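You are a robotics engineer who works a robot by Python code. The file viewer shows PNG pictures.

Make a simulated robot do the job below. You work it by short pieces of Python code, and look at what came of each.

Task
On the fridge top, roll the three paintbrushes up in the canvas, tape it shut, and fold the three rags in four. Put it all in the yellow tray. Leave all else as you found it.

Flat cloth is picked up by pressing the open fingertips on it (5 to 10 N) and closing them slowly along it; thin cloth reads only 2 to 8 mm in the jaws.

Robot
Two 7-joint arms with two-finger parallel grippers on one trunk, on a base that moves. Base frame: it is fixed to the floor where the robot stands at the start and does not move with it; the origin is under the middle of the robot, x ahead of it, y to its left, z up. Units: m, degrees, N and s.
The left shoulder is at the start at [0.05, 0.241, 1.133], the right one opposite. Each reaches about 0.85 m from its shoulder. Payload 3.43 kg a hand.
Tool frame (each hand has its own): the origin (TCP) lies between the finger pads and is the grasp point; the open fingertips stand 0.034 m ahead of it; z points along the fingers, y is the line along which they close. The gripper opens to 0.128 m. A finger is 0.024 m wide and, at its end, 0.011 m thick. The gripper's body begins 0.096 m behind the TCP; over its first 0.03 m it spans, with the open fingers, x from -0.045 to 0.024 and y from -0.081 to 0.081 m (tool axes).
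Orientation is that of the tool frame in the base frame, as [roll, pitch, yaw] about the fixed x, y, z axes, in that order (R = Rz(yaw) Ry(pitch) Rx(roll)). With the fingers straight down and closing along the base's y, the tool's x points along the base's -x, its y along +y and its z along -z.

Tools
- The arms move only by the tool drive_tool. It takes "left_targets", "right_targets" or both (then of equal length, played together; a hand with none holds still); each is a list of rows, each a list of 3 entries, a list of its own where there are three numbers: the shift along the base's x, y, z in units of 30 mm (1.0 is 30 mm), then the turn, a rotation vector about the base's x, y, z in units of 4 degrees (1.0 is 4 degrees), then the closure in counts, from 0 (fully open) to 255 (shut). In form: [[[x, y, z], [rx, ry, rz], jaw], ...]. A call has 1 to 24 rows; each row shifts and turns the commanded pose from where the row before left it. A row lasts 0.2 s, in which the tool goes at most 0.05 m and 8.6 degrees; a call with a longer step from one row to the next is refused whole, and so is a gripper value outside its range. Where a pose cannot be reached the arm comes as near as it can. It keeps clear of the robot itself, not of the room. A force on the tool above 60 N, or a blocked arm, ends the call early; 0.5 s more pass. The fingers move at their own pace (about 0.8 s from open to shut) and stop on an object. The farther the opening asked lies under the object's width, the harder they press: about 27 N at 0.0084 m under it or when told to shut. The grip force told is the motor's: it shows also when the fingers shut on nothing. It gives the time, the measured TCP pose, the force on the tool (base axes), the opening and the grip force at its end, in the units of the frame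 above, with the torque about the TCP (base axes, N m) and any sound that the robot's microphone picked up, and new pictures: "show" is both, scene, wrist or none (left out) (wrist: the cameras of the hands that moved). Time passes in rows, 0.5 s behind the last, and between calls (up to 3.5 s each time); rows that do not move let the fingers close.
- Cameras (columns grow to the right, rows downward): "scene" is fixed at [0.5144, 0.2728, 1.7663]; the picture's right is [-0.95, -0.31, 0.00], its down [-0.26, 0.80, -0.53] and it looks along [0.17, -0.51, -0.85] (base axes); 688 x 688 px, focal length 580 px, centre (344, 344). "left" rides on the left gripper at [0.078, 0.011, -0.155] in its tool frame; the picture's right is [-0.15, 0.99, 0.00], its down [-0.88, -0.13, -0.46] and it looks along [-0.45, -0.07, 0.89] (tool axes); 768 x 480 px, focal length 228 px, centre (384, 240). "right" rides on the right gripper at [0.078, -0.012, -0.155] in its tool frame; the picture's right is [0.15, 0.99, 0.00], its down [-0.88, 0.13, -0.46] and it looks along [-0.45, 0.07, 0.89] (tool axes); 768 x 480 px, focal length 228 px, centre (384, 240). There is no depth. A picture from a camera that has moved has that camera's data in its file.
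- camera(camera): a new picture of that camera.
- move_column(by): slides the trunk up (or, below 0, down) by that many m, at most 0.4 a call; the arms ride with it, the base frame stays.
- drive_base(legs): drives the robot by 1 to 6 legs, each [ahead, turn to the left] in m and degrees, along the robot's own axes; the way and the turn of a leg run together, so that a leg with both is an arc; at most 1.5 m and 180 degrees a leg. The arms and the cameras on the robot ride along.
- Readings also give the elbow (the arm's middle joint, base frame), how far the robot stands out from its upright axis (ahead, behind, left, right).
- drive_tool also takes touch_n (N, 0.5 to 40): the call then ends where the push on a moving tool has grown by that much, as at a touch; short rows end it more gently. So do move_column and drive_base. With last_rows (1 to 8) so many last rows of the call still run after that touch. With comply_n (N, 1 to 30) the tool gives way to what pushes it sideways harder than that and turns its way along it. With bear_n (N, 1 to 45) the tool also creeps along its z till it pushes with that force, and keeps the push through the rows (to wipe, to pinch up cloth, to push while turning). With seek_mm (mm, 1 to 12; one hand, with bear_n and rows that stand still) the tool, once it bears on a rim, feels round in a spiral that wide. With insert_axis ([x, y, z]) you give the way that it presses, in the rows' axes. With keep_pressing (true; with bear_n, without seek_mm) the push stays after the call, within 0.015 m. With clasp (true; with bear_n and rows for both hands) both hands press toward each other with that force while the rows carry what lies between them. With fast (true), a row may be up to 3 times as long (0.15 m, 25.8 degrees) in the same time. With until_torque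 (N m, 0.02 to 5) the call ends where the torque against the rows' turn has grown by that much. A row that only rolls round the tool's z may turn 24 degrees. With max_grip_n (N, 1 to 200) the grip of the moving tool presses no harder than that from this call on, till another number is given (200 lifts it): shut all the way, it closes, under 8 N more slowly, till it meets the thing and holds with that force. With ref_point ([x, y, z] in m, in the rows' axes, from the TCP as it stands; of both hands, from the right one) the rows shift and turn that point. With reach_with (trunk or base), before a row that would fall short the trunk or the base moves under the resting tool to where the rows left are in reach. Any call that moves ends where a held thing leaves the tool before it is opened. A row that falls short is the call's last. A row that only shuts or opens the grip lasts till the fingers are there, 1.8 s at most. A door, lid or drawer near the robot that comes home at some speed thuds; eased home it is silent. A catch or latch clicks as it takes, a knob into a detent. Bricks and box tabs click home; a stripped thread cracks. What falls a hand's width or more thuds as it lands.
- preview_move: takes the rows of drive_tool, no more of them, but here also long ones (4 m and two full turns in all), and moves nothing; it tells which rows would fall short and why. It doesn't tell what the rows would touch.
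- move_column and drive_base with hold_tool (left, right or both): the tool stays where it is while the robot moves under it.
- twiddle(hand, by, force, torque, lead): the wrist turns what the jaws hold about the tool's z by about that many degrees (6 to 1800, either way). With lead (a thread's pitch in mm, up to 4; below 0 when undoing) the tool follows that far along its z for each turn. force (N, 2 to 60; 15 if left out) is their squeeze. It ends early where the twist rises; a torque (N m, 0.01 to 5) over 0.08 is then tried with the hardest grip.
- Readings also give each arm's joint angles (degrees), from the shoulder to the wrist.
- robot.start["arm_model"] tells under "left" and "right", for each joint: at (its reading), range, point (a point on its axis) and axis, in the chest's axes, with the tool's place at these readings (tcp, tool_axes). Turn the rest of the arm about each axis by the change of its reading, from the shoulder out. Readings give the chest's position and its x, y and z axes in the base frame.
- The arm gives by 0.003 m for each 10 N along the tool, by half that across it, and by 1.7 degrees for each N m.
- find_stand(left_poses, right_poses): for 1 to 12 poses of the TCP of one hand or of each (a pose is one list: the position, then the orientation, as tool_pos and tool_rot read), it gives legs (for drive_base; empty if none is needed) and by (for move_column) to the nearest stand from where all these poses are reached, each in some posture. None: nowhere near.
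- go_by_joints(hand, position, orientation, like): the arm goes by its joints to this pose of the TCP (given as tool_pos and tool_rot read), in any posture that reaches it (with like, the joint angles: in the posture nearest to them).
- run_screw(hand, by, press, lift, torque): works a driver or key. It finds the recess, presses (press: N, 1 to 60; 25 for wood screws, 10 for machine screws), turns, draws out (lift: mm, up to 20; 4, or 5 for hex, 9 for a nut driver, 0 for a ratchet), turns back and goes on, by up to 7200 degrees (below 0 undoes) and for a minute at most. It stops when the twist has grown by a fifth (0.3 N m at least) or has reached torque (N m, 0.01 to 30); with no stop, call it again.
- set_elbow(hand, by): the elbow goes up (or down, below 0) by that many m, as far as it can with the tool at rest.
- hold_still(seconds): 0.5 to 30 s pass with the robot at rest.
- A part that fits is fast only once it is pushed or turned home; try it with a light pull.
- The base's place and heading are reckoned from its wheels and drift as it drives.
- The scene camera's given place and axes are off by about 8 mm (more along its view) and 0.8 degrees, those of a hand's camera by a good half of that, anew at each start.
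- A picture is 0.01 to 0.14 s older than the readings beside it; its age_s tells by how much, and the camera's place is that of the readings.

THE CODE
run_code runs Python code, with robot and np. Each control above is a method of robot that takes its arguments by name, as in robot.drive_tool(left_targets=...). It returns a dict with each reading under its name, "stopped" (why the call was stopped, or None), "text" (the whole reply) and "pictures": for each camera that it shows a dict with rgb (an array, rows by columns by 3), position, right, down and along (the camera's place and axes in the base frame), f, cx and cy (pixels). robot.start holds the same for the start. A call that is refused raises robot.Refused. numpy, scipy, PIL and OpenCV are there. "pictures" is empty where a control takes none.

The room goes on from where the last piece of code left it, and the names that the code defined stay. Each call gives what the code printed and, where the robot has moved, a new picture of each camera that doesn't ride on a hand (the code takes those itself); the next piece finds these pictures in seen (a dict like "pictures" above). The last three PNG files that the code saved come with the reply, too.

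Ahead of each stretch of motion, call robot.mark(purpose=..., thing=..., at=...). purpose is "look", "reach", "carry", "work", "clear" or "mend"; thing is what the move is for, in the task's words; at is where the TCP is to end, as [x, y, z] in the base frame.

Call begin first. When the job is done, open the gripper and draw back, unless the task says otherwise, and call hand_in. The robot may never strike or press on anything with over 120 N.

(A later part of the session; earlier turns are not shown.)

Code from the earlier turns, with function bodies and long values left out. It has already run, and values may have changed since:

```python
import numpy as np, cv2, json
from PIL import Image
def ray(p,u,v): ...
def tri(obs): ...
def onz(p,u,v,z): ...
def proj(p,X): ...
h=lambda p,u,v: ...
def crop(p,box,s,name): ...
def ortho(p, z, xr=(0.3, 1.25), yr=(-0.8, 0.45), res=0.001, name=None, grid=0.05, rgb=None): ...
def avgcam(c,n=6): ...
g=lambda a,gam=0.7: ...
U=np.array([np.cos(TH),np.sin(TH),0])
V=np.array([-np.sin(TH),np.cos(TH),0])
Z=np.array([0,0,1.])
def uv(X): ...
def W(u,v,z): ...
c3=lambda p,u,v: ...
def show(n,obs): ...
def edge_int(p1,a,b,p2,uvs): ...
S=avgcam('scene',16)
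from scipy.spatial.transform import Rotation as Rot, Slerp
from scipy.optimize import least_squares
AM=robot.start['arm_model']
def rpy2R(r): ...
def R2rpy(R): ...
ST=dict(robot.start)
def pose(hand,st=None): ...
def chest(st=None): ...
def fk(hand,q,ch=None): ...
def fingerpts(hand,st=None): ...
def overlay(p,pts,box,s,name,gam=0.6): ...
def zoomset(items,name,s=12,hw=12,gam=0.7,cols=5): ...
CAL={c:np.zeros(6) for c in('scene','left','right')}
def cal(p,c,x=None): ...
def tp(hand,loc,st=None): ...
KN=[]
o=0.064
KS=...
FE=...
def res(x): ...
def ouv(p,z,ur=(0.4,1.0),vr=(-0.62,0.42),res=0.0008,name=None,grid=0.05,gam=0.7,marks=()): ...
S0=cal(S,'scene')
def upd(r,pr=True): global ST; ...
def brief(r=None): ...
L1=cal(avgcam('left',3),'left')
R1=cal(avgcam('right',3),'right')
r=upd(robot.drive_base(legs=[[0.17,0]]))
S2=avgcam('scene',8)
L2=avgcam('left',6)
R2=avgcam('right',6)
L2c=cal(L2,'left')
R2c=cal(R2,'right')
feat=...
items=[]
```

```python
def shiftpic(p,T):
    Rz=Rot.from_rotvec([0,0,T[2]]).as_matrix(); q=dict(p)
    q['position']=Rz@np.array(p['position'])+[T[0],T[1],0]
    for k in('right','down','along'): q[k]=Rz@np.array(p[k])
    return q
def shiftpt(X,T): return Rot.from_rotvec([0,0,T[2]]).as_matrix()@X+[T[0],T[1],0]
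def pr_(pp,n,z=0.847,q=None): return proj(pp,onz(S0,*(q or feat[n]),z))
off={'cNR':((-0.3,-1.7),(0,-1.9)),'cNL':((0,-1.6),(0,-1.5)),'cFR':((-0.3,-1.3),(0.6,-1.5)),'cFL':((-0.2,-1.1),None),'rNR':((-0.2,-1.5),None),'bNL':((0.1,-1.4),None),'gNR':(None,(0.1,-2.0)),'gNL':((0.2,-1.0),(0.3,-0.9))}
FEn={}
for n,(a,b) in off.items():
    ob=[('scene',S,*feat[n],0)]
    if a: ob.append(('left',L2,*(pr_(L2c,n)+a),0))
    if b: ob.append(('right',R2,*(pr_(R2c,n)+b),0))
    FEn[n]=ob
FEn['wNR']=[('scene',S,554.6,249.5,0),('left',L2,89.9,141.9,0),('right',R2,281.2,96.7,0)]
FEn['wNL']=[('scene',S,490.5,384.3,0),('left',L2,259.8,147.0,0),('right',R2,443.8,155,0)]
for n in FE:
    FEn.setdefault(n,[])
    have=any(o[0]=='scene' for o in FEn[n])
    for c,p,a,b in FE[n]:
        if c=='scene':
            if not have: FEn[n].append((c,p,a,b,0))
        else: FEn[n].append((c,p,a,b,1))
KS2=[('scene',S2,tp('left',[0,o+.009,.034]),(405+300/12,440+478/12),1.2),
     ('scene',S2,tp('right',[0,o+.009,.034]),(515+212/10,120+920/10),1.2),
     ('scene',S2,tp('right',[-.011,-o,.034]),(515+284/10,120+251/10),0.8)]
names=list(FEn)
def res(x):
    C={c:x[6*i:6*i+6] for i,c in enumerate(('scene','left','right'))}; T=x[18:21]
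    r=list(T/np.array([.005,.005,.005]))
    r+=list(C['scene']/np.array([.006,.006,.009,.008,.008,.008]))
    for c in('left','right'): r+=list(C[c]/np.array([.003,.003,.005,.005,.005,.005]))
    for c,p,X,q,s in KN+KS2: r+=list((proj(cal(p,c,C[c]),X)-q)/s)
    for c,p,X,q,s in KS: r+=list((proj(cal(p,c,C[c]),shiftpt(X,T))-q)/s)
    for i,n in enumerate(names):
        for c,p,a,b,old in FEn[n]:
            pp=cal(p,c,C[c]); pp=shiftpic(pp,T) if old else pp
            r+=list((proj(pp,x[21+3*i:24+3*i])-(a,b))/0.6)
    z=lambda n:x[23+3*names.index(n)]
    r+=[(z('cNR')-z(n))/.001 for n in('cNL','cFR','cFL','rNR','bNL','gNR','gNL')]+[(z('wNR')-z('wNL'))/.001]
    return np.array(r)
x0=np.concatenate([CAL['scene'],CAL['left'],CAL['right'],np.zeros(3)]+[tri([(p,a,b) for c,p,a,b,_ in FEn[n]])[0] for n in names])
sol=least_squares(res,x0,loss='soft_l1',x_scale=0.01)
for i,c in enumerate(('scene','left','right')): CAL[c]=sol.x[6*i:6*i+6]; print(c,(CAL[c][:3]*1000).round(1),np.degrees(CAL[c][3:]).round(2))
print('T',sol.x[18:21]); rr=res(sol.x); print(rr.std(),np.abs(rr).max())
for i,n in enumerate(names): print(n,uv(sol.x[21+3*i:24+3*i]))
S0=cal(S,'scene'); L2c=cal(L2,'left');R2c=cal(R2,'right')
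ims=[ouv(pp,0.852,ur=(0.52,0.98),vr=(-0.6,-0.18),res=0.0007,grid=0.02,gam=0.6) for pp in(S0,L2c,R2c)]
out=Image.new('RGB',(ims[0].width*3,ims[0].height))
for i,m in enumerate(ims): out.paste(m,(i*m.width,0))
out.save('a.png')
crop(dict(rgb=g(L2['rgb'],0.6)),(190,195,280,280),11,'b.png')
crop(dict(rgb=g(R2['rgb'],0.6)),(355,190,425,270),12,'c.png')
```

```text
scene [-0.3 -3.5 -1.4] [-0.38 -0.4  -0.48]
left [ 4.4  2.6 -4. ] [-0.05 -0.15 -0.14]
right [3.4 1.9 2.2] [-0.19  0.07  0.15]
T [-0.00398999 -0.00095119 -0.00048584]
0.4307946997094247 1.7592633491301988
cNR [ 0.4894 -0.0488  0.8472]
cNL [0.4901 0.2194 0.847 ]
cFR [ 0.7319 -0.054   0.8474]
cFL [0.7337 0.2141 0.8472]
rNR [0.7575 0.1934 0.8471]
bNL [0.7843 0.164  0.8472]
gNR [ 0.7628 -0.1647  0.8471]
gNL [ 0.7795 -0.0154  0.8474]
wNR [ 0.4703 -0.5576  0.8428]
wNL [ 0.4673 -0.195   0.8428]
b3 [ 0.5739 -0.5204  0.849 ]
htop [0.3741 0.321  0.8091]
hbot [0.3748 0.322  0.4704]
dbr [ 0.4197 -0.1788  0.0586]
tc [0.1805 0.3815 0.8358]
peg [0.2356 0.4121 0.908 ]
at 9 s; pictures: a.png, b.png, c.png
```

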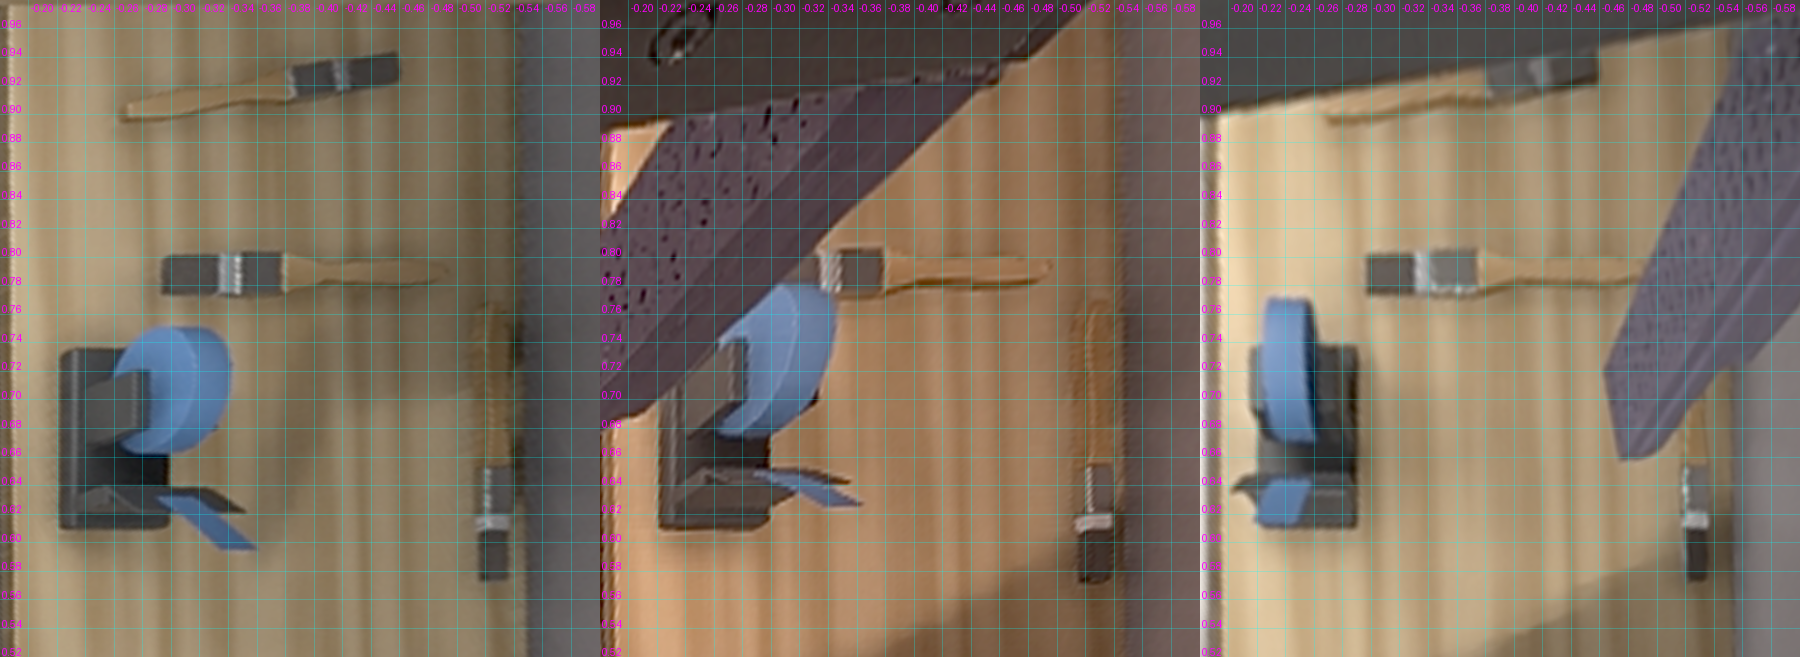

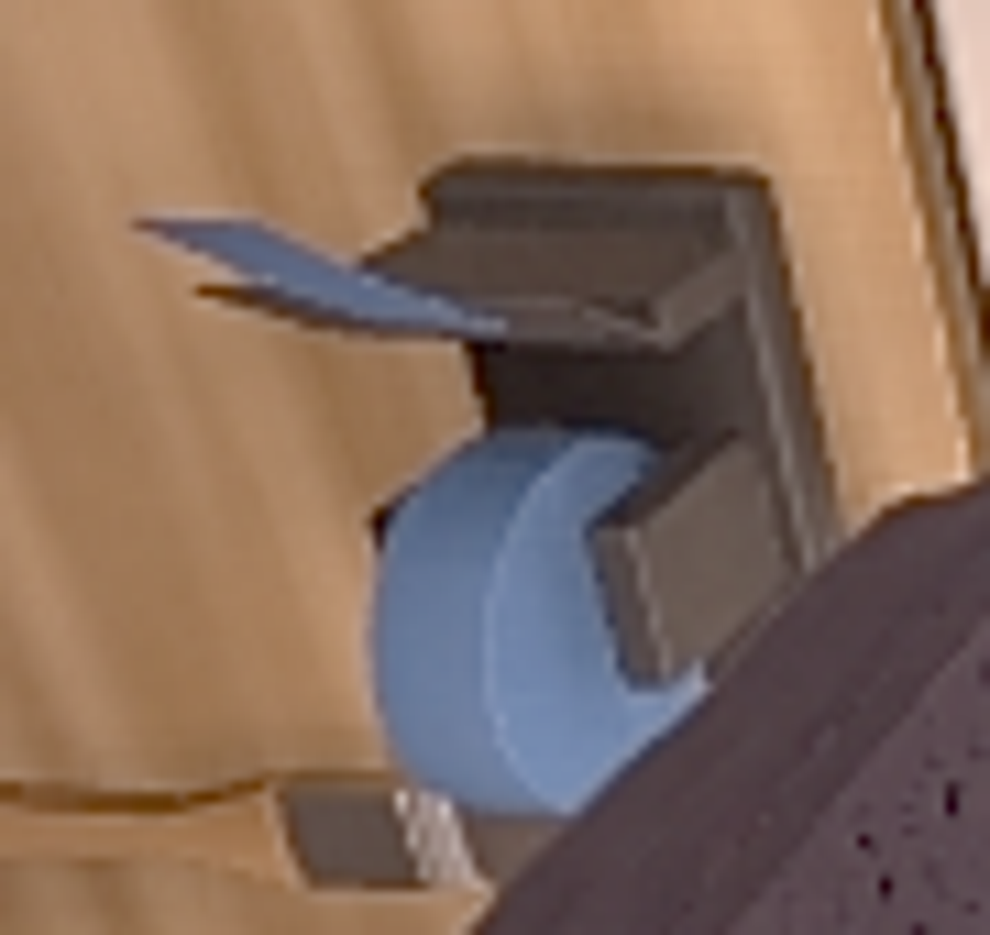

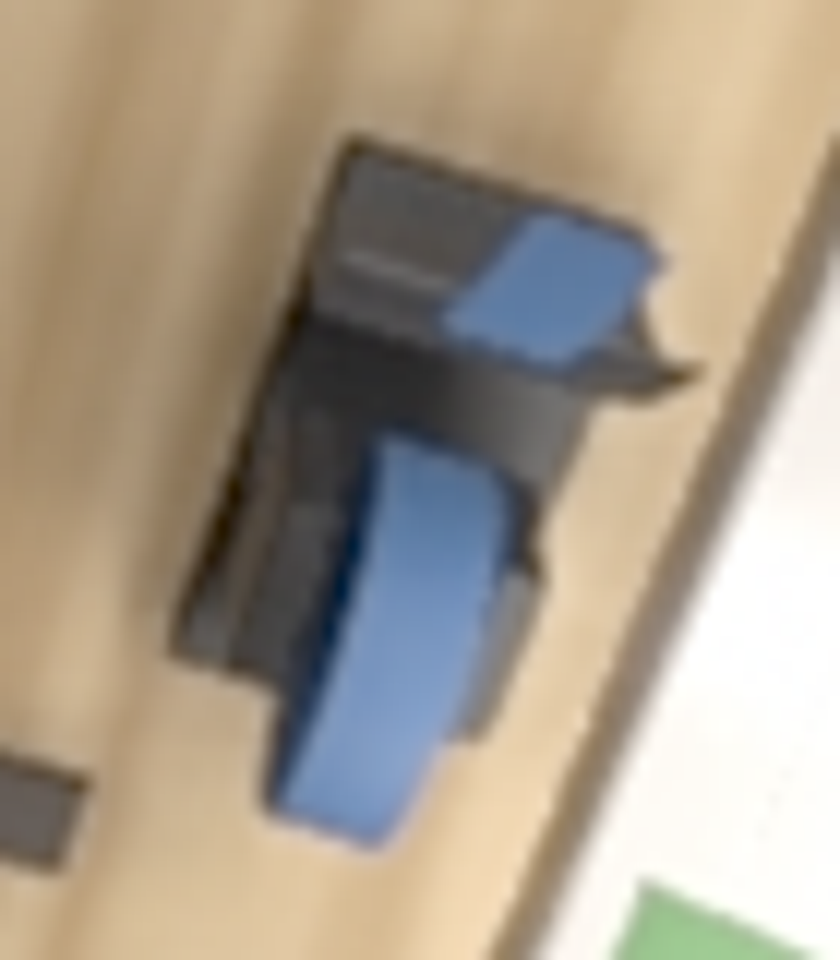

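```python
cs=lambda p,ox,oy,s:(lambda a,b:(p,ox+a/s,oy+b/s))
fs,fl,fr=cs(S0,360,255,11),cs(L2c,190,195,11),cs(R2c,355,190,12)
show('tipR',[fs(1130,375),fl(130,220),fr(540,212)])
show('tipL',[fs(1075,475),fl(255,220),fr(668,262)])
show('baseL',[fs(775,575),fl(515,327),fr(555,365)])
show('baseR',[fs(830,475),fr(440,320)])
show('lipR',[fs(975,352),fl(190,290)])
show('lipL',[fs(770,665),fl(600,305),fr(700,372)])
edge_int(S0,(690/2,323/2),(0,1178/2),L2c,[(1360/2,834/2),(1530/2,841/2)])
edge_int(S0,(690/2,323/2),(0,1178/2),R2c,[(1300/2,858/2),(1530/2,890/2)])
edge_int(S0,(690/2,306/2),(0,1150/2),L2c,[(1360/2,834/2),(1530/2,841/2)])
edge_int(S0,(690/2,323/2),(0,1178/2),L2c,[(1360/2,806/2),(1530/2,813/2)])
for n,q,z in[('shelf R end',(345,153),1.176),('tray bot FR',(327,166),1.176),('tray bot FL',(69,470),1.176),('tray rim FR',(324,144.5),1.218),('tray rim FL',(53,456),1.218),('tray rim BR',(206,101),1.218)]:
    print(n,uv(onz(S0,*q,z)))
# gripper housing corners as seen by the hand camera (tool frame), at several depths
for nm,px in(('housing -y',(72,460)),('housing +y',(676,425)),('rail -y',(162,352)),('rail+y',(600,312))):
    oo,d=ray(L2c,*px);p,R=pose('left');oo=R.T@(oo-p);d=R.T@d
    print(nm,[(oo+d*(xx-oo[0])/d[0]).round(3) for xx in(0.02,0.025,0.03)])
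```

```text
tipR [ 0.5194 -0.369   0.9682] uv [ 0.5779 -0.2682  0.9682] [0.0013, 0.0014, 0.0002]
tipL [ 0.5233 -0.3469  0.9692] uv [ 0.5778 -0.2457  0.9692] [0.0011, 0.0013, 0.001]
baseL [ 0.566  -0.354   0.9136] uv [ 0.621  -0.2449  0.9136] [0.0012, 0.0014, 0.0008]
baseR [ 0.5612 -0.3772  0.9142] uv [ 0.6205 -0.2686  0.9142] [0.0005, 0.0005]
lipR [ 0.5443 -0.3974  0.9302] uv [ 0.6076 -0.2916  0.9302] [0.0, 0.0]
lipL [ 0.5609 -0.3288  0.923 ] uv [ 0.6114 -0.2211  0.923 ] [0.0017, 0.0016, 0.0002]
[0.784  0.5241 1.1861] [0.866 0.372 1.186]
[0.7815 0.6464 1.1891] [0.886 0.493 1.189]
[0.8019 0.3468 1.156 ] [0.852 0.195 1.156]
[0.8148 0.7607 1.1286] [0.94  0.599 1.129]
[0.7971 0.5401 1.1796] [0.882 0.386 1.18 ]
[0.7946 0.6669 1.1827] [0.903 0.511 1.183]
[0.7995 0.5669 1.158 ] [0.889 0.412 1.158]
[0.7967 0.7007 1.1615] [0.911 0.544 1.162]
shelf R end [ 0.8035 -0.2572  1.176 ]
tray bot FR [ 0.8129 -0.2193  1.176 ]
tray bot FL [0.816  0.3196 1.176 ]
tray rim FR [ 0.8138 -0.2146  1.218 ]
tray rim FL [0.8149 0.3195 1.218 ]
tray rim BR [ 1.0192 -0.2124  1.218 ]
housing -y [array([ 0.02 , -0.064, -0.137]), array([ 0.025, -0.057, -0.139]), array([ 0.03 , -0.05 , -0.142])]
housing +y [array([ 0.02 ,  0.062, -0.139]), array([ 0.025,  0.058, -0.141]), array([ 0.03 ,  0.053, -0.142])]
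rail -y [array([ 0.02 , -0.068, -0.11 ]), array([ 0.025, -0.061, -0.114]), array([ 0.03 , -0.054, -0.119])]
rail+y [array([ 0.02 ,  0.07 , -0.112]), array([ 0.025,  0.065, -0.116]), array([ 0.03,  0.06, -0.12])]
at 9 s; pictures: none, as the robot has not moved
```

```python
M_=np.array([U,V,Z]).T   # uv -> base
def nrm(a): a=np.array(a,float); return a/np.linalg.norm(a)
def ori(zd,xd):
    z=nrm(zd);x=np.array(xd,float);x=nrm(x-z*(x@z)); return M_@np.array([x,np.cross(z,x),z]).T
def rot(axis,deg): return Rot.from_rotvec(M_@nrm(axis)*np.radians(deg)).as_matrix()
def tilt(az,phi,cam):
    """wrist lies toward azimuth az (deg, 0=+u, 90=+v), tilted phi about the closing axis; cam=+1 camera on upper side, -1 under"""
    w=np.array([np.cos(np.radians(az)),np.sin(np.radians(az)),0]);s,c=np.sin(np.radians(phi)),np.cos(np.radians(phi))
    return ori(-w*s-Z*c,cam*(-w*c+Z*s))
def cnt(op): return float(np.clip(255*(1-op/0.128),0,255))
JAW={'left':0.128,'right':0.128}
def tip(hand):
    p,R=pose(hand); return M_.T@(p+0.034*R[:,2]),R
def path(hand,wps,n=None,vmax=0.04,wmax=7.5,ease=True,start=None,ref=0.034):
    """wps: (tip_uv,R or None,opening or None). returns list of (tcp,R,opening)"""
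    from scipy.interpolate import PchipInterpolator
    from scipy.spatial.transform import RotationSpline
    if start is None: t0,R0_=tip(hand); j0=JAW[hand]
    else: t0,R0_,j0=start
    Ps=[np.array(t0,float)];Rs=[R0_];Js=[j0]
    for w in wps:
        Ps.append(np.array(w[0],float));Rs.append(Rs[-1] if len(w)<2 or w[1] is None else w[1]);Js.append(Js[-1] if len(w)<3 or w[2] is None else w[2])
    dt=[max(np.linalg.norm(Ps[i+1]-Ps[i])/vmax,np.degrees(Rot.from_matrix(Rs[i+1]@Rs[i].T).magnitude())/wmax,0.3) for i in range(len(wps))]
    T=np.r_[0,np.cumsum(dt)]
    f=PchipInterpolator(T,np.array(Ps));sl=Slerp(T,Rot.from_matrix(np.array(Rs)))
    N=n or int(np.ceil(T[-1]+(2 if ease else 0)))
    while True:
        w=np.ones(N)
        if ease and N>=4: w[0]=w[-1]=0.35;w[1]=w[-2]=0.75
        s=np.minimum(np.cumsum(w)/w.sum()*T[-1],T[-1]);s[-1]=T[-1]
        out=[]
        for x in s:
            R=sl(x).as_matrix(); out.append((M_@f(x)-0.034*R[:,2],R,float(np.interp(x,T,Js))))
        pp,Rp=M_@Ps[0]-0.034*Rs[0][:,2],Rs[0];ok=True
        for p,R,j in out:
            if np.linalg.norm(p-pp)>0.0495 or np.degrees(Rot.from_matrix(R@Rp.T).magnitude())>8.5: ok=False
            pp,Rp=p,R
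        if ok or n: 
            if not ok: print('!! too fast for n',n)
            return out
        N+=1
def rows(hand,pl,start=None):
    p0,R0_=start or pose(hand);out=[]
    for p,R,j in pl:
        out.append([((p-p0)/0.03).round(5).tolist(),(np.degrees(Rot.from_matrix(R@R0_.T).as_rotvec())/4).round(5).tolist(),round(cnt(j),1)]);p0,R0_=p,R
    return out
def ikstep(hand,q,p,R,ch=None):
    q=np.array(q,float);lim=np.array(AM[hand]['range'])
    for it in range(30):
        t,Rt,_=fk(hand,q,ch);e=np.r_[p-t,0.3*Rot.from_matrix(R@Rt.T).as_rotvec()]
        if np.linalg.norm(e)<2e-4:break
        J=np.zeros((6,7))
        for i in range(7):
            q2=q.copy();q2[i]+=0.01;t2,R2,_=fk(hand,q2,ch);J[:,i]=np.r_[t2-t,0.3*Rot.from_matrix(R2@Rt.T).as_rotvec()]/np.radians(0.01)
        mid=lim.mean(1);hw=(lim[:,1]-lim[:,0])/2;wt=np.clip(1.05-((q-mid)/hw)**4,0.03,1)
        dq=wt*(J.T@np.linalg.solve((J*wt)@J.T+1e-5*np.eye(6),e));dq*=min(1,0.15/np.abs(dq).max())
        q=np.clip(q+np.degrees(dq),lim[:,0],lim[:,1])
    return q,np.linalg.norm(e)
BOX={'shelf':([0.80,-0.26,1.155],[1.1,1.0,1.177]),'traywall':([0.811,-0.222,1.17],[0.82,0.325,1.22]),'wall':([-1,-1,0],[2,-0.557,3]),'back':([1.025,-1,0],[2,2,3]),
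'fridge':([0.41,-0.19,0],[1.1,0.37,0.846]),'side':([0.465,-0.56,0.8],[1.1,-0.19,0.843]),'disp':([0.65,-0.295,0.8],[0.74,-0.22,0.95]),'tape':([0.575,-0.295,0.8],[0.65,-0.22,0.97]),
'pegs':([0.17,0.385,0],[1.0,0.6,0.915]),'teal':([0.81,0.38,1.17],[1.03,0.8,1.28])}
def dbox(X,b):
    d=np.maximum(np.array(b[0])-X,X-np.array(b[1])); return np.linalg.norm(np.maximum(d,0),axis=-1)+np.minimum(d.max(-1),0)
def spheres(hand,q,op,ch=None):
    t,R,P_=fk(hand,q,ch);S_=[]
    for a in np.linspace(0.2,1,4):S_.append(('upper',P_[1]+(P_[3]-P_[1])*a,0.055))
    for a in np.linspace(0.2,0.85,4):S_.append(('fore',P_[3]+(P_[5]-P_[3])*a,0.048))
    S_.append(('wrist',P_[5],0.06))
    for zz in(-0.19,-0.16):S_.append(('hand',t+R@[0,0,zz],0.048))
    for xx in(-0.02,0.02):
        for yy in(-0.068,0,0.068):
            for zz in(-0.1,-0.145):S_.append(('body',t+R@[xx,yy,zz],0.005))
    S_.append(('body',t+R@[-0.035,0,-0.125],0.015))
    for s in(-1,1):
        S_.append(('fing',t+R@[0,s*(op/2+0.01),-0.08],0.014));S_.append(('fing',t+R@[0,s*(op/2+0.008),-0.03],0.014))
    S_.append(('cam',t+R@[0.085,0,-0.168],0.03))
    return S_
def check(hand,pl,q=None,other=None,verbose=True):
    q=np.array(ST[hand+'_joint angles'] if q is None else q,float);best={};qs=[];emax=0
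    for k,(p,R,j) in enumerate(pl):
        q,e=ikstep(hand,q,p,R);qs.append(q);emax=max(emax,e)
        S_=spheres(hand,q,j);X=np.array([M_.T@s[1] for s in S_]);r=np.array([s[2] for s in S_])
        for n,b in BOX.items():
            d=dbox(X,b)-r;i=d.argmin()
            if n not in best or d[i]<best[n][0]:best[n]=(round(float(d[i]),3),S_[i][0],k)
    if verbose:
        print(hand,len(pl),'rows err',round(emax,4),'q_end',q.round().astype(int).tolist(),'elb',uv(fk(hand,q)[2][3]).round(2),'wrist',uv(fk(hand,q)[2][5]).round(2))
        print('   near:',{n:v for n,v in best.items() if v[0]<0.05})
    return qs
def pad(a,n): return a+[a[-1]]*(n-len(a))
def prev(l=None,r=None):
    n=max(len(l or []),len(r or []));kw={}
    if l: kw['left_targets']=rows('left',pad(l,n))[:24]
    if r: kw['right_targets']=rows('right',pad(r,n))[:24]
    print('preview:',robot.preview_move(**kw)['text'])
def go(l=None,r=None,pr=True,**kw):
    n=max(len(l or []),len(r or []));rl=rows('left',pad(l,n)) if l else None;rr=rows('right',pad(r,n)) if r else None
    for i in range(0,n,24):
        k=dict(kw)
        if rl:k['left_targets']=rl[i:i+24]
        if rr:k['right_targets']=rr[i:i+24]
        res_=upd(robot.drive_tool(**k),pr=False)
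        if res_.get('stopped'):break
    if l:JAW['left']=l[-1][2]
    if r:JAW['right']=r[-1][2]
    if pr:brief(res_)
    return res_
def mark(purpose,thing,pl): robot.mark(purpose=purpose,thing=thing,at=[round(float(x),4) for x in pl[-1][0]])
def cam(c,n=4): return cal(avgcam(c,n),c)
def save(p,name,s=2,gam=0.7,box=None):
    im=Image.fromarray(g(p['rgb'],gam))
    if box: im=im.crop(box)
    im.resize((int(im.width*s),int(im.height*s)),Image.BICUBIC).save(name)
Rb2=rot([0,1,0],-4)@ori([0,0,-1],[0,-1,0])
print(uv(Rb2[:,2]))
pr1=path('right',[((0.76,-0.365,0.98),Rb2,0.055),((0.789,-0.36,0.885),Rb2,0.05)],n=20)
RLw=tilt(115,35,1)
pl1=path('left',[((0.56,0.37,1.03),RLw,0.04)],n=20)
check('right',pr1);check('left',pl1);prev(pl1,pr1)
```

```text
[ 0.0698  0.     -0.9976]
right 20 rows err 0.0288 q_end [-66, 147, 11, 46, 157, -62, -96] elb [ 0.49 -0.33  1.27] wrist [ 0.77 -0.37  1.18]
   near: {'shelf': (0.047, 'wrist', 18)}
left 20 rows err 0.0001 q_end [120, 67, -116, 94, -50, 69, -56] elb [0.2  0.56 1.24] wrist [0.49 0.51 1.25]
   near: {}
preview: right hand would fall short: row 20 (row 20: joint 1, 2 at its end (1 is at the shoulder); short by 0.01 m and 0.0 degrees; another posture of the arm reaches the last pose; with reach_with the robot looks for a place from which the rows are in reach)
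at 9 s; pictures: scene
```

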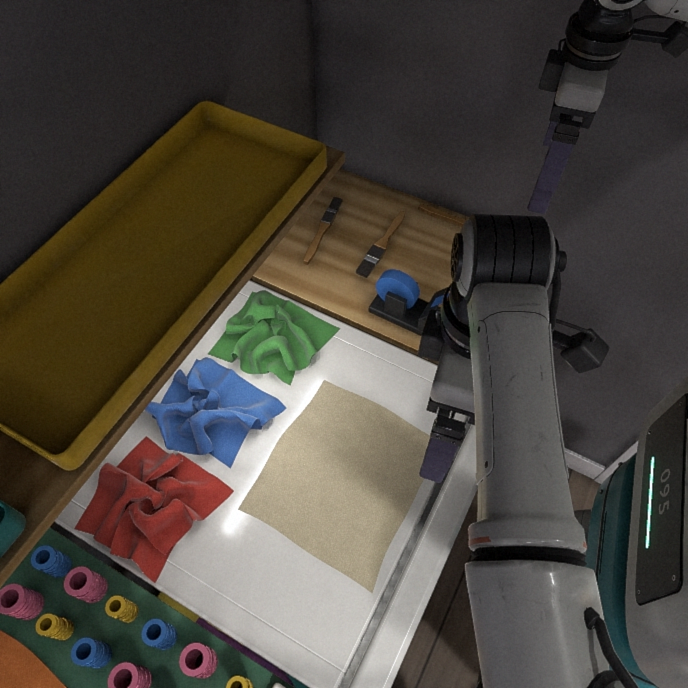

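```python
def ch_for(x,y,hd,z=1.1837):
    Rz=Rot.from_rotvec([0,0,np.radians(hd)]).as_matrix(); return np.array([x,y,z]),Rz
def tcp_of(t,R): return M_@np.array(t,float)-0.034*R[:,2]
def allik(hand,t,R,ch=None,n=40,seed=0):
    rng=np.random.default_rng(seed);lim=np.array(AM[hand]['range']);out=[]
    for i in range(n):
        q=lim[:,0]+(lim[:,1]-lim[:,0])*rng.uniform(0.1,0.9,7)
        q,e=ikstep(hand,q,tcp_of(t,R),R,ch);q,e=ikstep(hand,q,tcp_of(t,R),R,ch)
        if e<1e-3: out.append(q)
    return out
import time;t0=time.time()
# faster fk
def _rod(a,th):
    K=np.array([[0,-a[2],a[1]],[a[2],0,-a[0]],[-a[1],a[0],0]]);return np.eye(3)+np.sin(th)*K+(1-np.cos(th))*K@K
_A={h_:(np.array(AM[h_]['point']),np.array([nrm(a) for a in AM[h_]['axis']]),np.array(AM[h_]['at']),np.array(AM[h_]['tcp']),np.array(AM[h_]['tool_axes']).T) for h_ in('left','right')}
def fkj(hand,q,ch=None):
    Pn,An,at,tc,ta=_A[hand];cp,cR=ch or chest();R=cR.copy();t=cp.copy();pts=[];ax=[]
    for i in range(7):
        pts.append(R@Pn[i]+t);ax.append(R@An[i]);Ri=_rod(An[i],np.radians(q[i]-at[i]));t=R@(Pn[i]-Ri@Pn[i])+t;R=R@Ri
    return R@tc+t,R@ta,np.array(pts),np.array(ax)
def fk(hand,q,ch=None): return fkj(hand,q,ch)[:3]
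def ikstep(hand,q,p,R,ch=None):
    q=np.array(q,float);lim=np.array(AM[hand]['range']);ch=ch or chest();mid=lim.mean(1);hw=(lim[:,1]-lim[:,0])/2
    for it in range(40):
        t,Rt,P_,A_=fkj(hand,q,ch);e=np.r_[p-t,0.3*Rot.from_matrix(R@Rt.T).as_rotvec()]
        if np.linalg.norm(e)<2e-4:break
        J=np.vstack([np.cross(A_,t-P_).T,0.3*A_.T]);wt=np.clip(1.05-((q-mid)/hw)**4,0.03,1)
        dq=wt*(J.T@np.linalg.solve((J*wt)@J.T+1e-5*np.eye(6),e));dq*=min(1,0.15/np.abs(dq).max())
        q=np.clip(q+np.degrees(dq),lim[:,0],lim[:,1])
    return q,np.linalg.norm(e)
ch12=ch_for(0.108,-0.002,11.6);ch0=ch_for(0.128,0,-10.5)
Dn=[0,0,-1]
tasks=[('b2 out',(0.789,-0.36,0.846),rot([0,1,0],-4)@ori(Dn,[0,-1,0]),ch12),('place out',(0.63,0.115,0.85),ori(Dn,[0,-1,0]),ch12),
('canvas',(0.72,-0.02,0.85),tilt(260,25,1),ch0),('canvas near',(0.51,-0.02,0.85),tilt(270,25,1),ch0),('rag',(0.77,0.03,0.85),tilt(215,40,1),ch0)]
for nm,t,R,ch in tasks:
    qs=allik('right',t,R,ch,n=24)
    print(nm)
    for q in sorted(qs,key=lambda q:(q[5]>0,fk('right',q,ch)[2][3][2])): print('   ',q.round().astype(int).tolist(),uv(fk('right',q,ch)[2][3]).round(2))
print(time.time()-t0)
```

```text
b2 out
    [46, 54, -16, 56, 49, -98, -87] [ 0.47 -0.36  1.07]
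    [48, 57, -25, 56, 56, -95, -85] [ 0.47 -0.37  1.08]
    [52, 61, -37, 56, 65, -91, -83] [ 0.47 -0.38  1.1 ]
    [85, 13, 97, 56, -86, -80, -137] [ 0.55 -0.16  1.15]
    [107, 24, 138, 56, -138, -57, -127] [ 0.55 -0.21  1.25]
    [45, 38, 14, 56, -164, 106, 79] [ 0.49 -0.3   1.03]
    [53, 26, 38, 56, 164, 106, 64] [ 0.51 -0.24  1.03]
    [45, 52, -12, 56, -134, 99, 92] [ 0.47 -0.35  1.06]
    [73, 14, 77, 56, 117, 92, 46] [ 0.54 -0.16  1.1 ]
    [98, 17, 120, 56, 67, 66, 45] [ 0.55 -0.18  1.21]
    [111, 60, -146, 56, -58, 62, 96] [ 0.49 -0.37  1.23]
    [111, 60, -147, 56, -58, 62, 96] [ 0.49 -0.37  1.23]
    [-64, 126, 18, 56, -44, 57, 91] [ 0.5  -0.35  1.25]
    [-63, 141, -13, 56, -4, 51, 74] [ 0.52 -0.29  1.27]
place out
    [52, 9, -40, 80, 40, -115, -27] [ 0.49 -0.13  1.01]
    [58, 15, -50, 80, 51, -109, -21] [ 0.51 -0.15  1.03]
    [63, 18, -60, 80, 60, -104, -17] [ 0.53 -0.16  1.06]
    [89, 23, -100, 80, 91, -80, -11] [ 0.55 -0.17  1.17]
    [61, 17, -56, 80, -123, 106, 161] [ 0.52 -0.16  1.05]
    [116, 5, -147, 80, -43, 50, 155] [ 0.52 -0.09  1.3 ]
    [116, 5, -147, 80, -43, 50, 155] [ 0.52 -0.09  1.3 ]
canvas
    [50, -2, -14, 64, 33, -101, 121] [ 0.42 -0.2   1.  ]
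    [51, -23, 21, 64, -7, -106, 100] [ 0.41 -0.1   1.02]
    [65, 18, -59, 64, 75, -80, 136] [ 0.45 -0.3   1.06]
    [49, -4, -12, 64, -149, 101, -60] [ 0.42 -0.19  1.  ]
    [56, 10, -38, 64, -123, 90, -48] [ 0.44 -0.26  1.02]
    [61, 16, -52, 64, -111, 83, -45] [ 0.45 -0.29  1.05]
    [62, 16, -53, 64, -110, 83, -44] [ 0.45 -0.29  1.05]
    [69, 20, -69, 64, -97, 74, -42] [ 0.46 -0.31  1.09]
    [106, 9, -146, 64, -16, 42, -67] [ 0.48 -0.25  1.25]
    [107, 8, -147, 64, -15, 41, -68] [ 0.48 -0.25  1.26]
    [107, 8, -147, 64, -14, 41, -69] [ 0.48 -0.25  1.26]
canvas near
    [23, 11, -24, 116, 47, -114, 138] [ 0.31 -0.27  0.91]
    [62, 42, -75, 116, 78, -72, 160] [ 0.39 -0.41  1.07]
    [23, 10, -24, 116, -133, 115, -42] [ 0.31 -0.27  0.91]
    [25, 14, -27, 116, -130, 112, -39] [ 0.32 -0.28  0.92]
    [34, 27, -40, 116, -118, 98, -30] [ 0.35 -0.35  0.96]
    [35, 28, -42, 116, -117, 97, -29] [ 0.35 -0.35  0.96]
    [60, 41, -72, 116, -103, 74, -21] [ 0.39 -0.41  1.06]
    [118, 25, -142, 116, -63, 22, -29] [ 0.44 -0.34  1.3 ]
    [120, 22, -146, 116, -55, 18, -35] [ 0.44 -0.32  1.32]
    [121, 20, -147, 116, -51, 17, -38] [ 0.44 -0.32  1.32]
rag
    [35, -7, -19, 80, 14, -77, 168] [ 0.37 -0.17  0.94]
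    [33, -23, 0, 80, -1, -79, 151] [ 0.35 -0.1   0.95]
    [33, -23, 0, 80, -1, -79, 151] [ 0.35 -0.1   0.95]
    [46, 10, -44, 80, 33, -68, -172] [ 0.41 -0.26  0.98]
    [58, 18, -64, 80, 44, -59, -159] [ 0.43 -0.3   1.03]
    [59, 19, -67, 80, 45, -58, -158] [ 0.44 -0.3   1.04]
    [36, -6, -21, 80, -164, 76, -10] [ 0.37 -0.18  0.95]
    [36, -6, -21, 80, -164, 76, -10] [ 0.37 -0.18  0.95]
    [36, -6, -21, 80, -164, 76, -10] [ 0.37 -0.18  0.95]
    [36, -5, -21, 80, -164, 76, -10] [ 0.37 -0.18  0.95]
    [56, 18, -62, 80, -137, 60, 20] [ 0.43 -0.3   1.02]
    [61, 20, -70, 80, -133, 56, 24] [ 0.44 -0.3   1.05]
    [81, 21, -100, 80, -121, 41, 39] [ 0.47 -0.31  1.13]
    [103, 10, -136, 80, -111, 19, 61] [ 0.48 -0.26  1.24]
    [105, 7, -141, 80, -111, 15, 66] [ 0.48 -0.24  1.25]
1.4893524646759033
at 9 s; pictures: none, as the robot has not moved
```

```python
def jcheck(hand,q0,q1,ch,op=0.128):
    q0=np.array(q0,float);q1=np.array(q1,float);a=fk(hand,q0,ch)[0];b=fk(hand,q1,ch)[0];best={};dev=0;ev=9
    for s in np.linspace(0,1,21):
        q=q0+(q1-q0)*s;t,R,P_,A_=fkj(hand,q,ch)
        lam=np.clip((t-a)@(b-a)/((b-a)@(b-a)),0,1);dev=max(dev,np.linalg.norm(t-a-lam*(b-a)))
        c=abs(A_[3]@V);ev=min(ev,P_[3]@V-0.05*(c+np.sqrt(1-c*c)))
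        S_=spheres(hand,q,op,ch);X=np.array([M_.T@x[1] for x in S_]);r=np.array([x[2] for x in S_])
        for n,bx in BOX.items():
            d=dbox(X,bx)-r;i=d.argmin()
            if n not in best or d[i]<best[n][0]:best[n]=(round(float(d[i]),3),S_[i][0],round(s,2))
        if round(s*20)%5==0: print('   ',s,uv(t),uv(R[:,2]).round(2))
    print('dev',round(dev,3),'elbow v',round(ev,3),{n:v for n,v in best.items() if v[0]<0.08})
q0=ST['right_joint angles']
for chx in(chest(),ch12):
    q1,e=ikstep('right',[75,60,-75,65,90,-80,-85],tcp_of((0.74,-0.36,0.99),Rb2),Rb2,chx);print(q1.round(),e,uv(fk('right',q1,chx)[2][3]))
    jcheck('right',q0,q1,chx)
```

```text
[ 91.  58. -77.  65.  83. -99. -74.] 6.446171047306197e-07 [ 0.4351 -0.4241  1.1925]
    0.0 [ 0.5209 -0.3257  1.236 ] [-0. -0. -1.]
    0.25 [ 0.534  -0.448   1.1803] [ 0.13  0.19 -0.97]
    0.5 [ 0.5763 -0.4755  1.0757] [ 0.12  0.31 -0.94]
    0.75 [ 0.6521 -0.4247  1.0071] [ 0.05  0.27 -0.96]
    1.0 [ 0.7376 -0.36    1.0239] [ 0.07 -0.   -1.  ]
dev 0.153 elbow v -0.568 {'shelf': (0.075, 'body', np.float64(1.0)), 'wall': (-0.051, 'wrist', np.float64(0.5))}
[  89.   77.  -74.   73.   84. -100.  -73.] 3.3403721112564984e-05 [ 0.4377 -0.4295  1.1872]
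    0.0 [ 0.5689 -0.2405  1.2361] [-0. -0. -1.]
    0.25 [ 0.5953 -0.3612  1.1976] [ 0.1   0.13 -0.99]
    0.5 [ 0.6246 -0.4137  1.1122] [ 0.1   0.21 -0.97]
    0.75 [ 0.6737 -0.3995  1.039 ] [ 0.05  0.18 -0.98]
    1.0 [ 0.7376 -0.36    1.0239] [ 0.07 -0.   -1.  ]
dev 0.112 elbow v -0.538 {'shelf': (0.075, 'body', np.float64(1.0)), 'wall': (0.015, 'cam', np.float64(0.65))}
at 9 s; pictures: none, as the robot has not moved
```

```python
robot.mark(purpose='reach',thing='paintbrushes',at=[0.54,-0.317,1.236])
r=upd(robot.drive_base(legs=[[-0.01,15]]))
print(ST['robot x, y, heading'],ST['stands out'])
L3=cam('left',5);R3=cam('right',5);S3=cam('scene',5)
q0=ST['right_joint angles']
for tgt in[(0.72,-0.335,1.0),(0.70,-0.32,1.01)]:
    q1,e=ikstep('right',[70,55,-60,75,80,-100,-75],tcp_of(tgt,Rb2),Rb2);print(q1.round(),e,uv(fk('right',q1)[2][3]))
    jcheck('right',q0,q1,chest())
def tile(ims,name,cols=None):
    cols=cols or len(ims);w=max(i.width for i in ims);hh=max(i.height for i in ims);rws=(len(ims)+cols-1)//cols
    out=Image.new('RGB',(w*cols,hh*rws))
    for i,m in enumerate(ims): out.paste(m,((i%cols)*w,(i//cols)*hh))
    out.save(name)
FP={n:sol.x[21+3*i:24+3*i].copy() for i,n in enumerate(names)}
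use=['cNR','cNL','cFR','cFL','gNR','gNL','wNR','wNL','rNR','bNL']
zoomset([(pp,*proj(pp,FP[n]),n) for pp in(L3,R3) for n in use],'a.png',s=12,hw=10,cols=5)
```

```text
left tip [0.4552 0.1625 1.1759] z [-0. -0. -1.] x [-0.9  -0.43  0.  ] open 0.1279 g 0.0 F [ 0.1 -1.2  1.4] elb [0.25 0.37 1.4 ] q [134, 8, -96, 81, -47, 97, -106]
right tip [ 0.5878 -0.2119  1.2023] z [-0.  0. -1.] x [-0.9  -0.43  0.  ] open 0.1279 g 0.0 F [-0.1  1.2  0.7] elb [ 0.35 -0.38  1.4 ] q [7, 134, 11, 96, 137, -100, 12]
t 10.2 chest [0.1129, -0.0013, 1.1837]
  > stops so far: 1
[0.1106, -0.0005, 14.8] [0.42, 0.28, 0.32, 0.53]
[  71.   85.  -54.   85.   85. -104.  -66.] 3.989795275838314e-05 [ 0.432  -0.4357  1.1811]
    0.0 [ 0.5876 -0.2121  1.236 ] [-0. -0. -1.]
    0.25 [ 0.6134 -0.3116  1.2033] [ 0.07  0.07 -0.99]
    0.5 [ 0.6369 -0.3652  1.1378] [ 0.08  0.11 -0.99]
    0.75 [ 0.6711 -0.3679  1.0715] [ 0.06  0.1  -0.99]
    1.0 [ 0.7176 -0.335   1.0339] [ 0.07 -0.   -1.  ]
dev 0.088 elbow v -0.521 {'shelf': (0.056, 'body', np.float64(1.0)), 'wall': (0.036, 'upper', np.float64(0.6))}
[  71.   87.  -53.   91.   87. -105.  -61.] 6.731471911458437e-05 [ 0.4228 -0.4416  1.1852]
    0.0 [ 0.5876 -0.2121  1.236 ] [-0. -0. -1.]
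    0.25 [ 0.6066 -0.3063  1.2022] [ 0.06  0.06 -1.  ]
    0.5 [ 0.6253 -0.3545  1.1398] [ 0.06  0.1  -0.99]
    0.75 [ 0.6553 -0.3542  1.0784] [ 0.05  0.09 -1.  ]
    1.0 [ 0.6976 -0.32    1.0439] [ 0.07 -0.   -1.  ]
dev 0.085 elbow v -0.522 {'shelf': (0.053, 'body', np.float64(1.0)), 'wall': (0.035, 'upper', np.float64(0.6))}
at 10 s; pictures: scene, a.png
```

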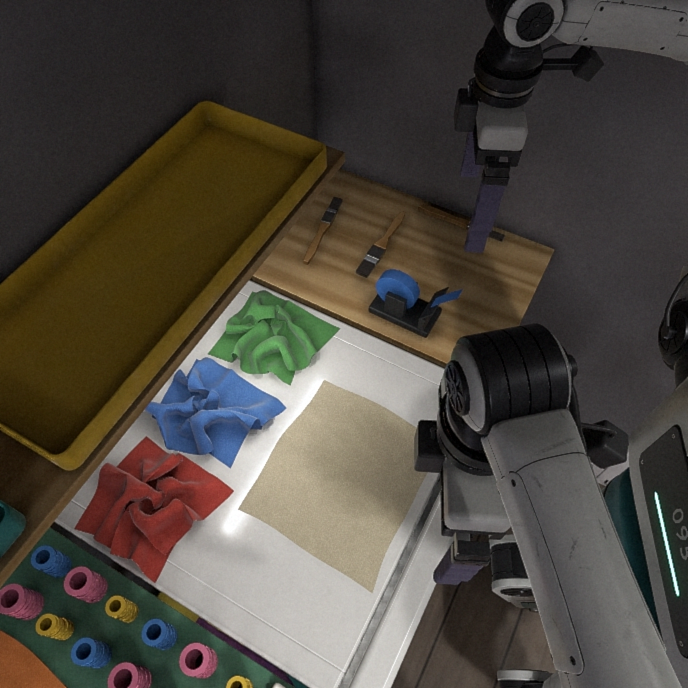

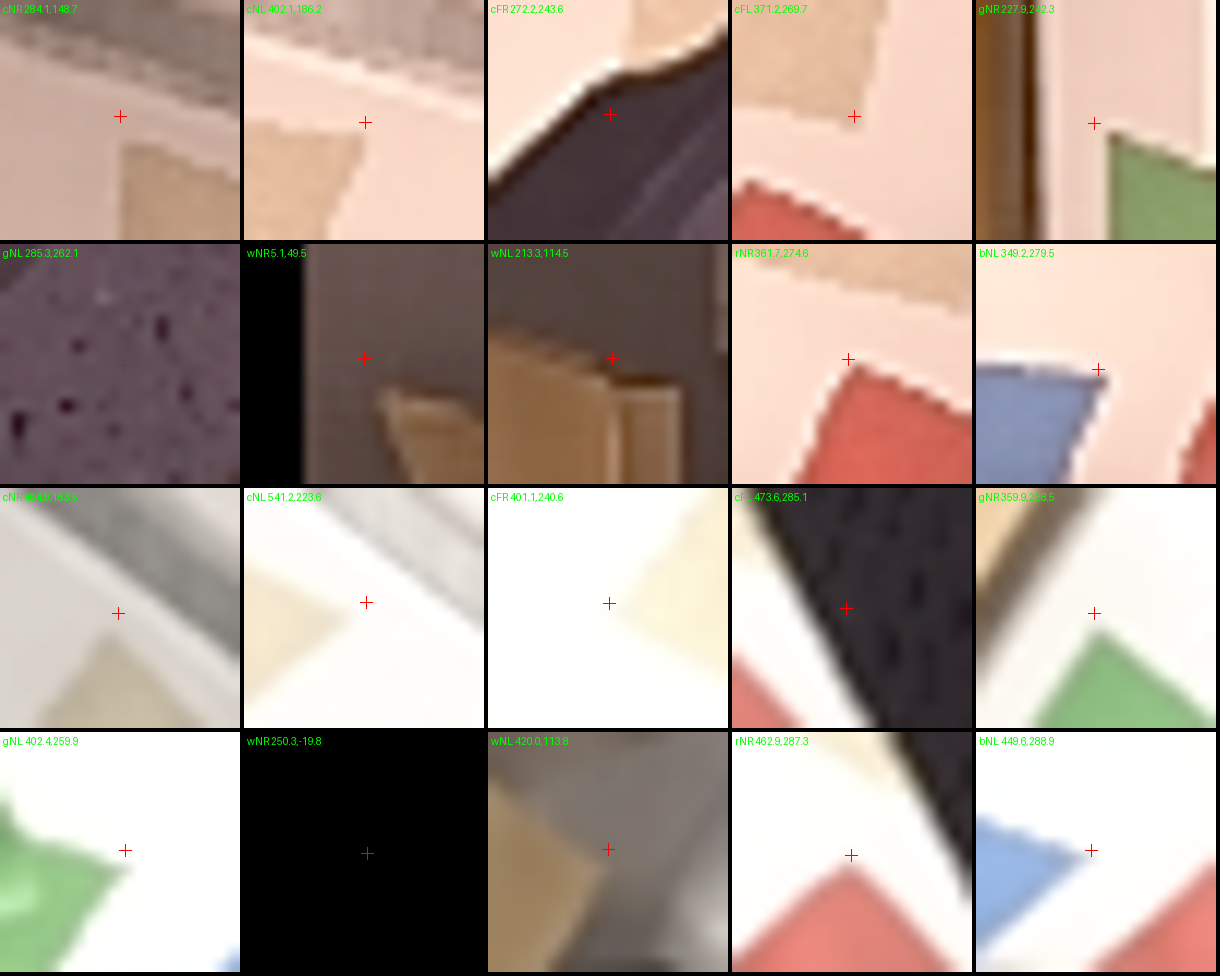

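```python
obs=[(L3,n,d) for n,d in dict(cNR=(.1,2),cNL=(.1,1.1),cFL=(.6,.9),gNR=(1.2,.6),wNR=(1,2.6),wNL=(0,2.1),rNR=(.6,.2),bNL=(.8,.7)).items()]+[(R3,n,d) for n,d in dict(cNR=(-.5,1.5),cNL=(-1.5,1.5),cFR=(.3,.9),gNR=(.4,1),gNL=(.5,1.5),wNL=(-.2,1.6),rNR=(-.1,.4),bNL=(-.2,.6)).items()]
def fitT(obs):
    f=lambda T:np.concatenate([proj(shiftpic(p,T),FP[n])-proj(p,FP[n])-d for p,n,d in obs])
    s=least_squares(f,np.zeros(3),x_scale=0.01);print('T',s.x,'rms',f(s.x).std());return s.x
TT=fitT(obs)     # odometry -> my fixed map
RAW=dict(ST)
def RzT(): return Rot.from_rotvec([0,0,TT[2]]).as_matrix()
def upd(r,pr=True):
    for k,v in r.items():
        if k not in('pictures','text'): RAW[k]=v
    ST.update(RAW)
    for hd in('left','right'):
        ST[hd+'_tool_pos']=shiftpt(np.array(RAW[hd+'_tool_pos']),TT);ST[hd+'_elbow']=shiftpt(np.array(RAW[hd+'_elbow']),TT)
        ST[hd+'_tool_rot']=R2rpy(RzT()@rpy2R(RAW[hd+'_tool_rot']))
    ST['chest position']=shiftpt(np.array(RAW['chest position']),TT).round(4)
    if pr: brief(r)
    return r
def chest(st=None):
    return np.array(ST['chest position'],float),RzT()@np.array(RAW['chest axes'],float)
def toodo(p,R=None):
    q=RzT().T@(np.array(p)-[TT[0],TT[1],0]); return q if R is None else (q,RzT().T@R)
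def rows(hand,pl,start=None):
    p0,R0_=start or pose(hand);out=[];Q=RzT().T
    for p,R,j in pl:
        out.append([(Q@(p-p0)/0.03).round(5).tolist(),(Q@np.degrees(Rot.from_matrix(R@R0_.T).as_rotvec())/4).round(5).tolist(),round(cnt(j),1)]);p0,R0_=p,R
    return out
def cam(c,n=4):
    p=cal(avgcam(c,n),c); return p if c=='scene' else shiftpic(p,TT)
def mark(purpose,thing,pl): robot.mark(purpose=purpose,thing=thing,at=[round(float(x),4) for x in toodo(pl[-1][0])])
upd({},pr=False)
print(RAW['chest axes'])
for hd in('left','right'): print(fk(hd,ST[hd+'_joint angles'])[0].round(4),pose(hd)[0].round(4))
```

```text
T [-0.00261538  0.00037331 -0.00205881] rms 0.4040619231237661
[[0.9663, 0.2573, 0.0001], [-0.2573, 0.9663, -0.0003], [-0.0001, 0.0003, 1.0]]
[ 0.4651 -0.1151  1.21  ] [0.4748 0.0763 1.2099]
[ 0.3228 -0.4863  1.2357] [ 0.536  -0.3162  1.2363]
at 10 s; pictures: none, as the robot has not moved
```

```python
def chest(st=None):
    return np.array(ST['chest position'],float),RzT()@np.array(RAW['chest axes'],float).T
for hd in('left','right'): print(fk(hd,ST[hd+'_joint angles'])[0].round(4),pose(hd)[0].round(4))
q0=ST['right_joint angles'];tgt=(0.745,-0.345,0.985)
q1,e=ikstep('right',[55,55,-35,75,65,-100,-75],tcp_of(tgt,Rb2),Rb2);print(q1.round(),e,uv(fk('right',q1)[2][3]))
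jcheck('right',q0,q1,chest())
pn=path('right',[((0.789,-0.36,0.885),Rb2,0.05),((0.789,-0.36,0.847),Rb2,0.05)],start=(tgt,Rb2,0.128))
qs=check('right',pn,q=q1)
pn=path('right',[((0.76,-0.35,0.95),Rb2,0.05),((0.69,-0.25,0.99),Rb2,0.05),((0.63,0.0,0.95),Rb2,0.05),((0.63,0.115,0.85),Rb2,0.05)],start=((0.789,-0.36,0.847),Rb2,0.05))
qs=check('right',pn,q=qs[-1])
```

```text
[0.4748 0.0764 1.2101] [0.4748 0.0763 1.2099]
[ 0.5359 -0.3164  1.236 ] [ 0.536  -0.3162  1.2363]
[  53.   76.  -29.   77.   74. -108.  -72.] 5.791724335562776e-05 [ 0.4537 -0.4155  1.1485]
    0.0 [ 0.5846 -0.2134  1.236 ] [-0. -0. -1.]
    0.25 [ 0.6249 -0.3082  1.2074] [ 0.09  0.06 -0.99]
    0.5 [ 0.6595 -0.3671  1.1447] [ 0.11  0.09 -0.99]
    0.75 [ 0.6978 -0.3779  1.0728] [ 0.09  0.07 -0.99]
    1.0 [ 0.7426 -0.345   1.0189] [ 0.07 -0.   -1.  ]
dev 0.086 elbow v -0.513 {'shelf': (0.06, 'body', np.float64(1.0)), 'wall': (0.042, 'upper', np.float64(0.55)), 'tape': (0.077, 'fing', np.float64(1.0))}
right 6 rows err 0.0 q_end [43, 66, -29, 60, 66, -91, -82] elb [ 0.47 -0.39  1.1 ] wrist [ 0.77 -0.36  1.12]
   near: {'shelf': (0.044, 'wrist', 3), 'disp': (0.047, 'body', 5)}
right 19 rows err 0.0001 q_end [55, 21, -51, 89, 50, -110, -16] elb [ 0.52 -0.16  1.02] wrist [0.61 0.12 1.12]
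   near: {'shelf': (0.03, 'body', 5), 'tape': (0.037, 'upper', 16)}
at 10 s; pictures: none, as the robot has not moved
```

```python
tgt=(0.775,-0.36,0.935)
q1,e=ikstep('right',[85,68,-75,62,95,-85,-75],tcp_of(tgt,Rb2),Rb2);print(q1.round(),e,uv(fk('right',q1)[2][3]))
jcheck('right',q0,q1,chest())
p_,R__=toodo(tcp_of(tgt,Rb2),Rb2)
robot.mark(purpose='reach',thing='paintbrush (middle)',at=p_.round(4).tolist())
r=upd(robot.go_by_joints(hand='right',position=p_.tolist(),orientation=R2rpy(R__).tolist(),like=q1.tolist()))
Rr=cam('right',4)
tile([ouv(Rr,0.854,ur=(0.7,0.98),vr=(-0.56,-0.22),res=0.0005,grid=0.02,gam=0.7),ouv(S0,0.854,ur=(0.7,0.98),vr=(-0.56,-0.22),res=0.0005,grid=0.02,gam=0.6)],'a.png')
save(Rr,'b.png')
```

```text
[ 85.  78. -80.  67.  86. -91. -76.] 1.7385075966266324e-06 [ 0.461  -0.4119  1.1804]
    0.0 [ 0.5846 -0.2134  1.236 ] [-0. -0. -1.]
    0.25 [ 0.6285 -0.3374  1.1928] [ 0.11  0.15 -0.98]
    0.5 [ 0.6644 -0.3984  1.0956] [ 0.11  0.22 -0.97]
    0.75 [ 0.711  -0.3916  1.0038] [ 0.07  0.19 -0.98]
    1.0 [ 0.7726 -0.36    0.9689] [ 0.07 -0.   -1.  ]
dev 0.107 elbow v -0.524 {'shelf': (0.053, 'wrist', np.float64(1.0)), 'wall': (0.024, 'cam', np.float64(0.65)), 'disp': (0.064, 'fing', np.float64(1.0)), 'tape': (0.063, 'fing', np.float64(0.9))}
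left tip [0.453  0.1613 1.1759] z [-0. -0. -1.] x [-0.9  -0.43  0.  ] open 0.1279 g 0.0 F [ 0.3 -1.6  0.4] elb [0.25 0.37 1.4 ] q [134, 8, -97, 81, -47, 96, -106]
right tip [ 0.7754 -0.3601  0.9349] z [ 0.07  0.   -1.  ] x [ 0. -1.  0.] open 0.1279 g 0.0 F [0.2 0.1 0. ] elb [ 0.46 -0.41  1.18] q [83, 78, -77, 67, 85, -91, -76]
t 13.4 chest [ 0.1104 -0.0015  1.1856]
  > stops so far: 1
at 13 s; pictures: scene, a.png, b.png
```

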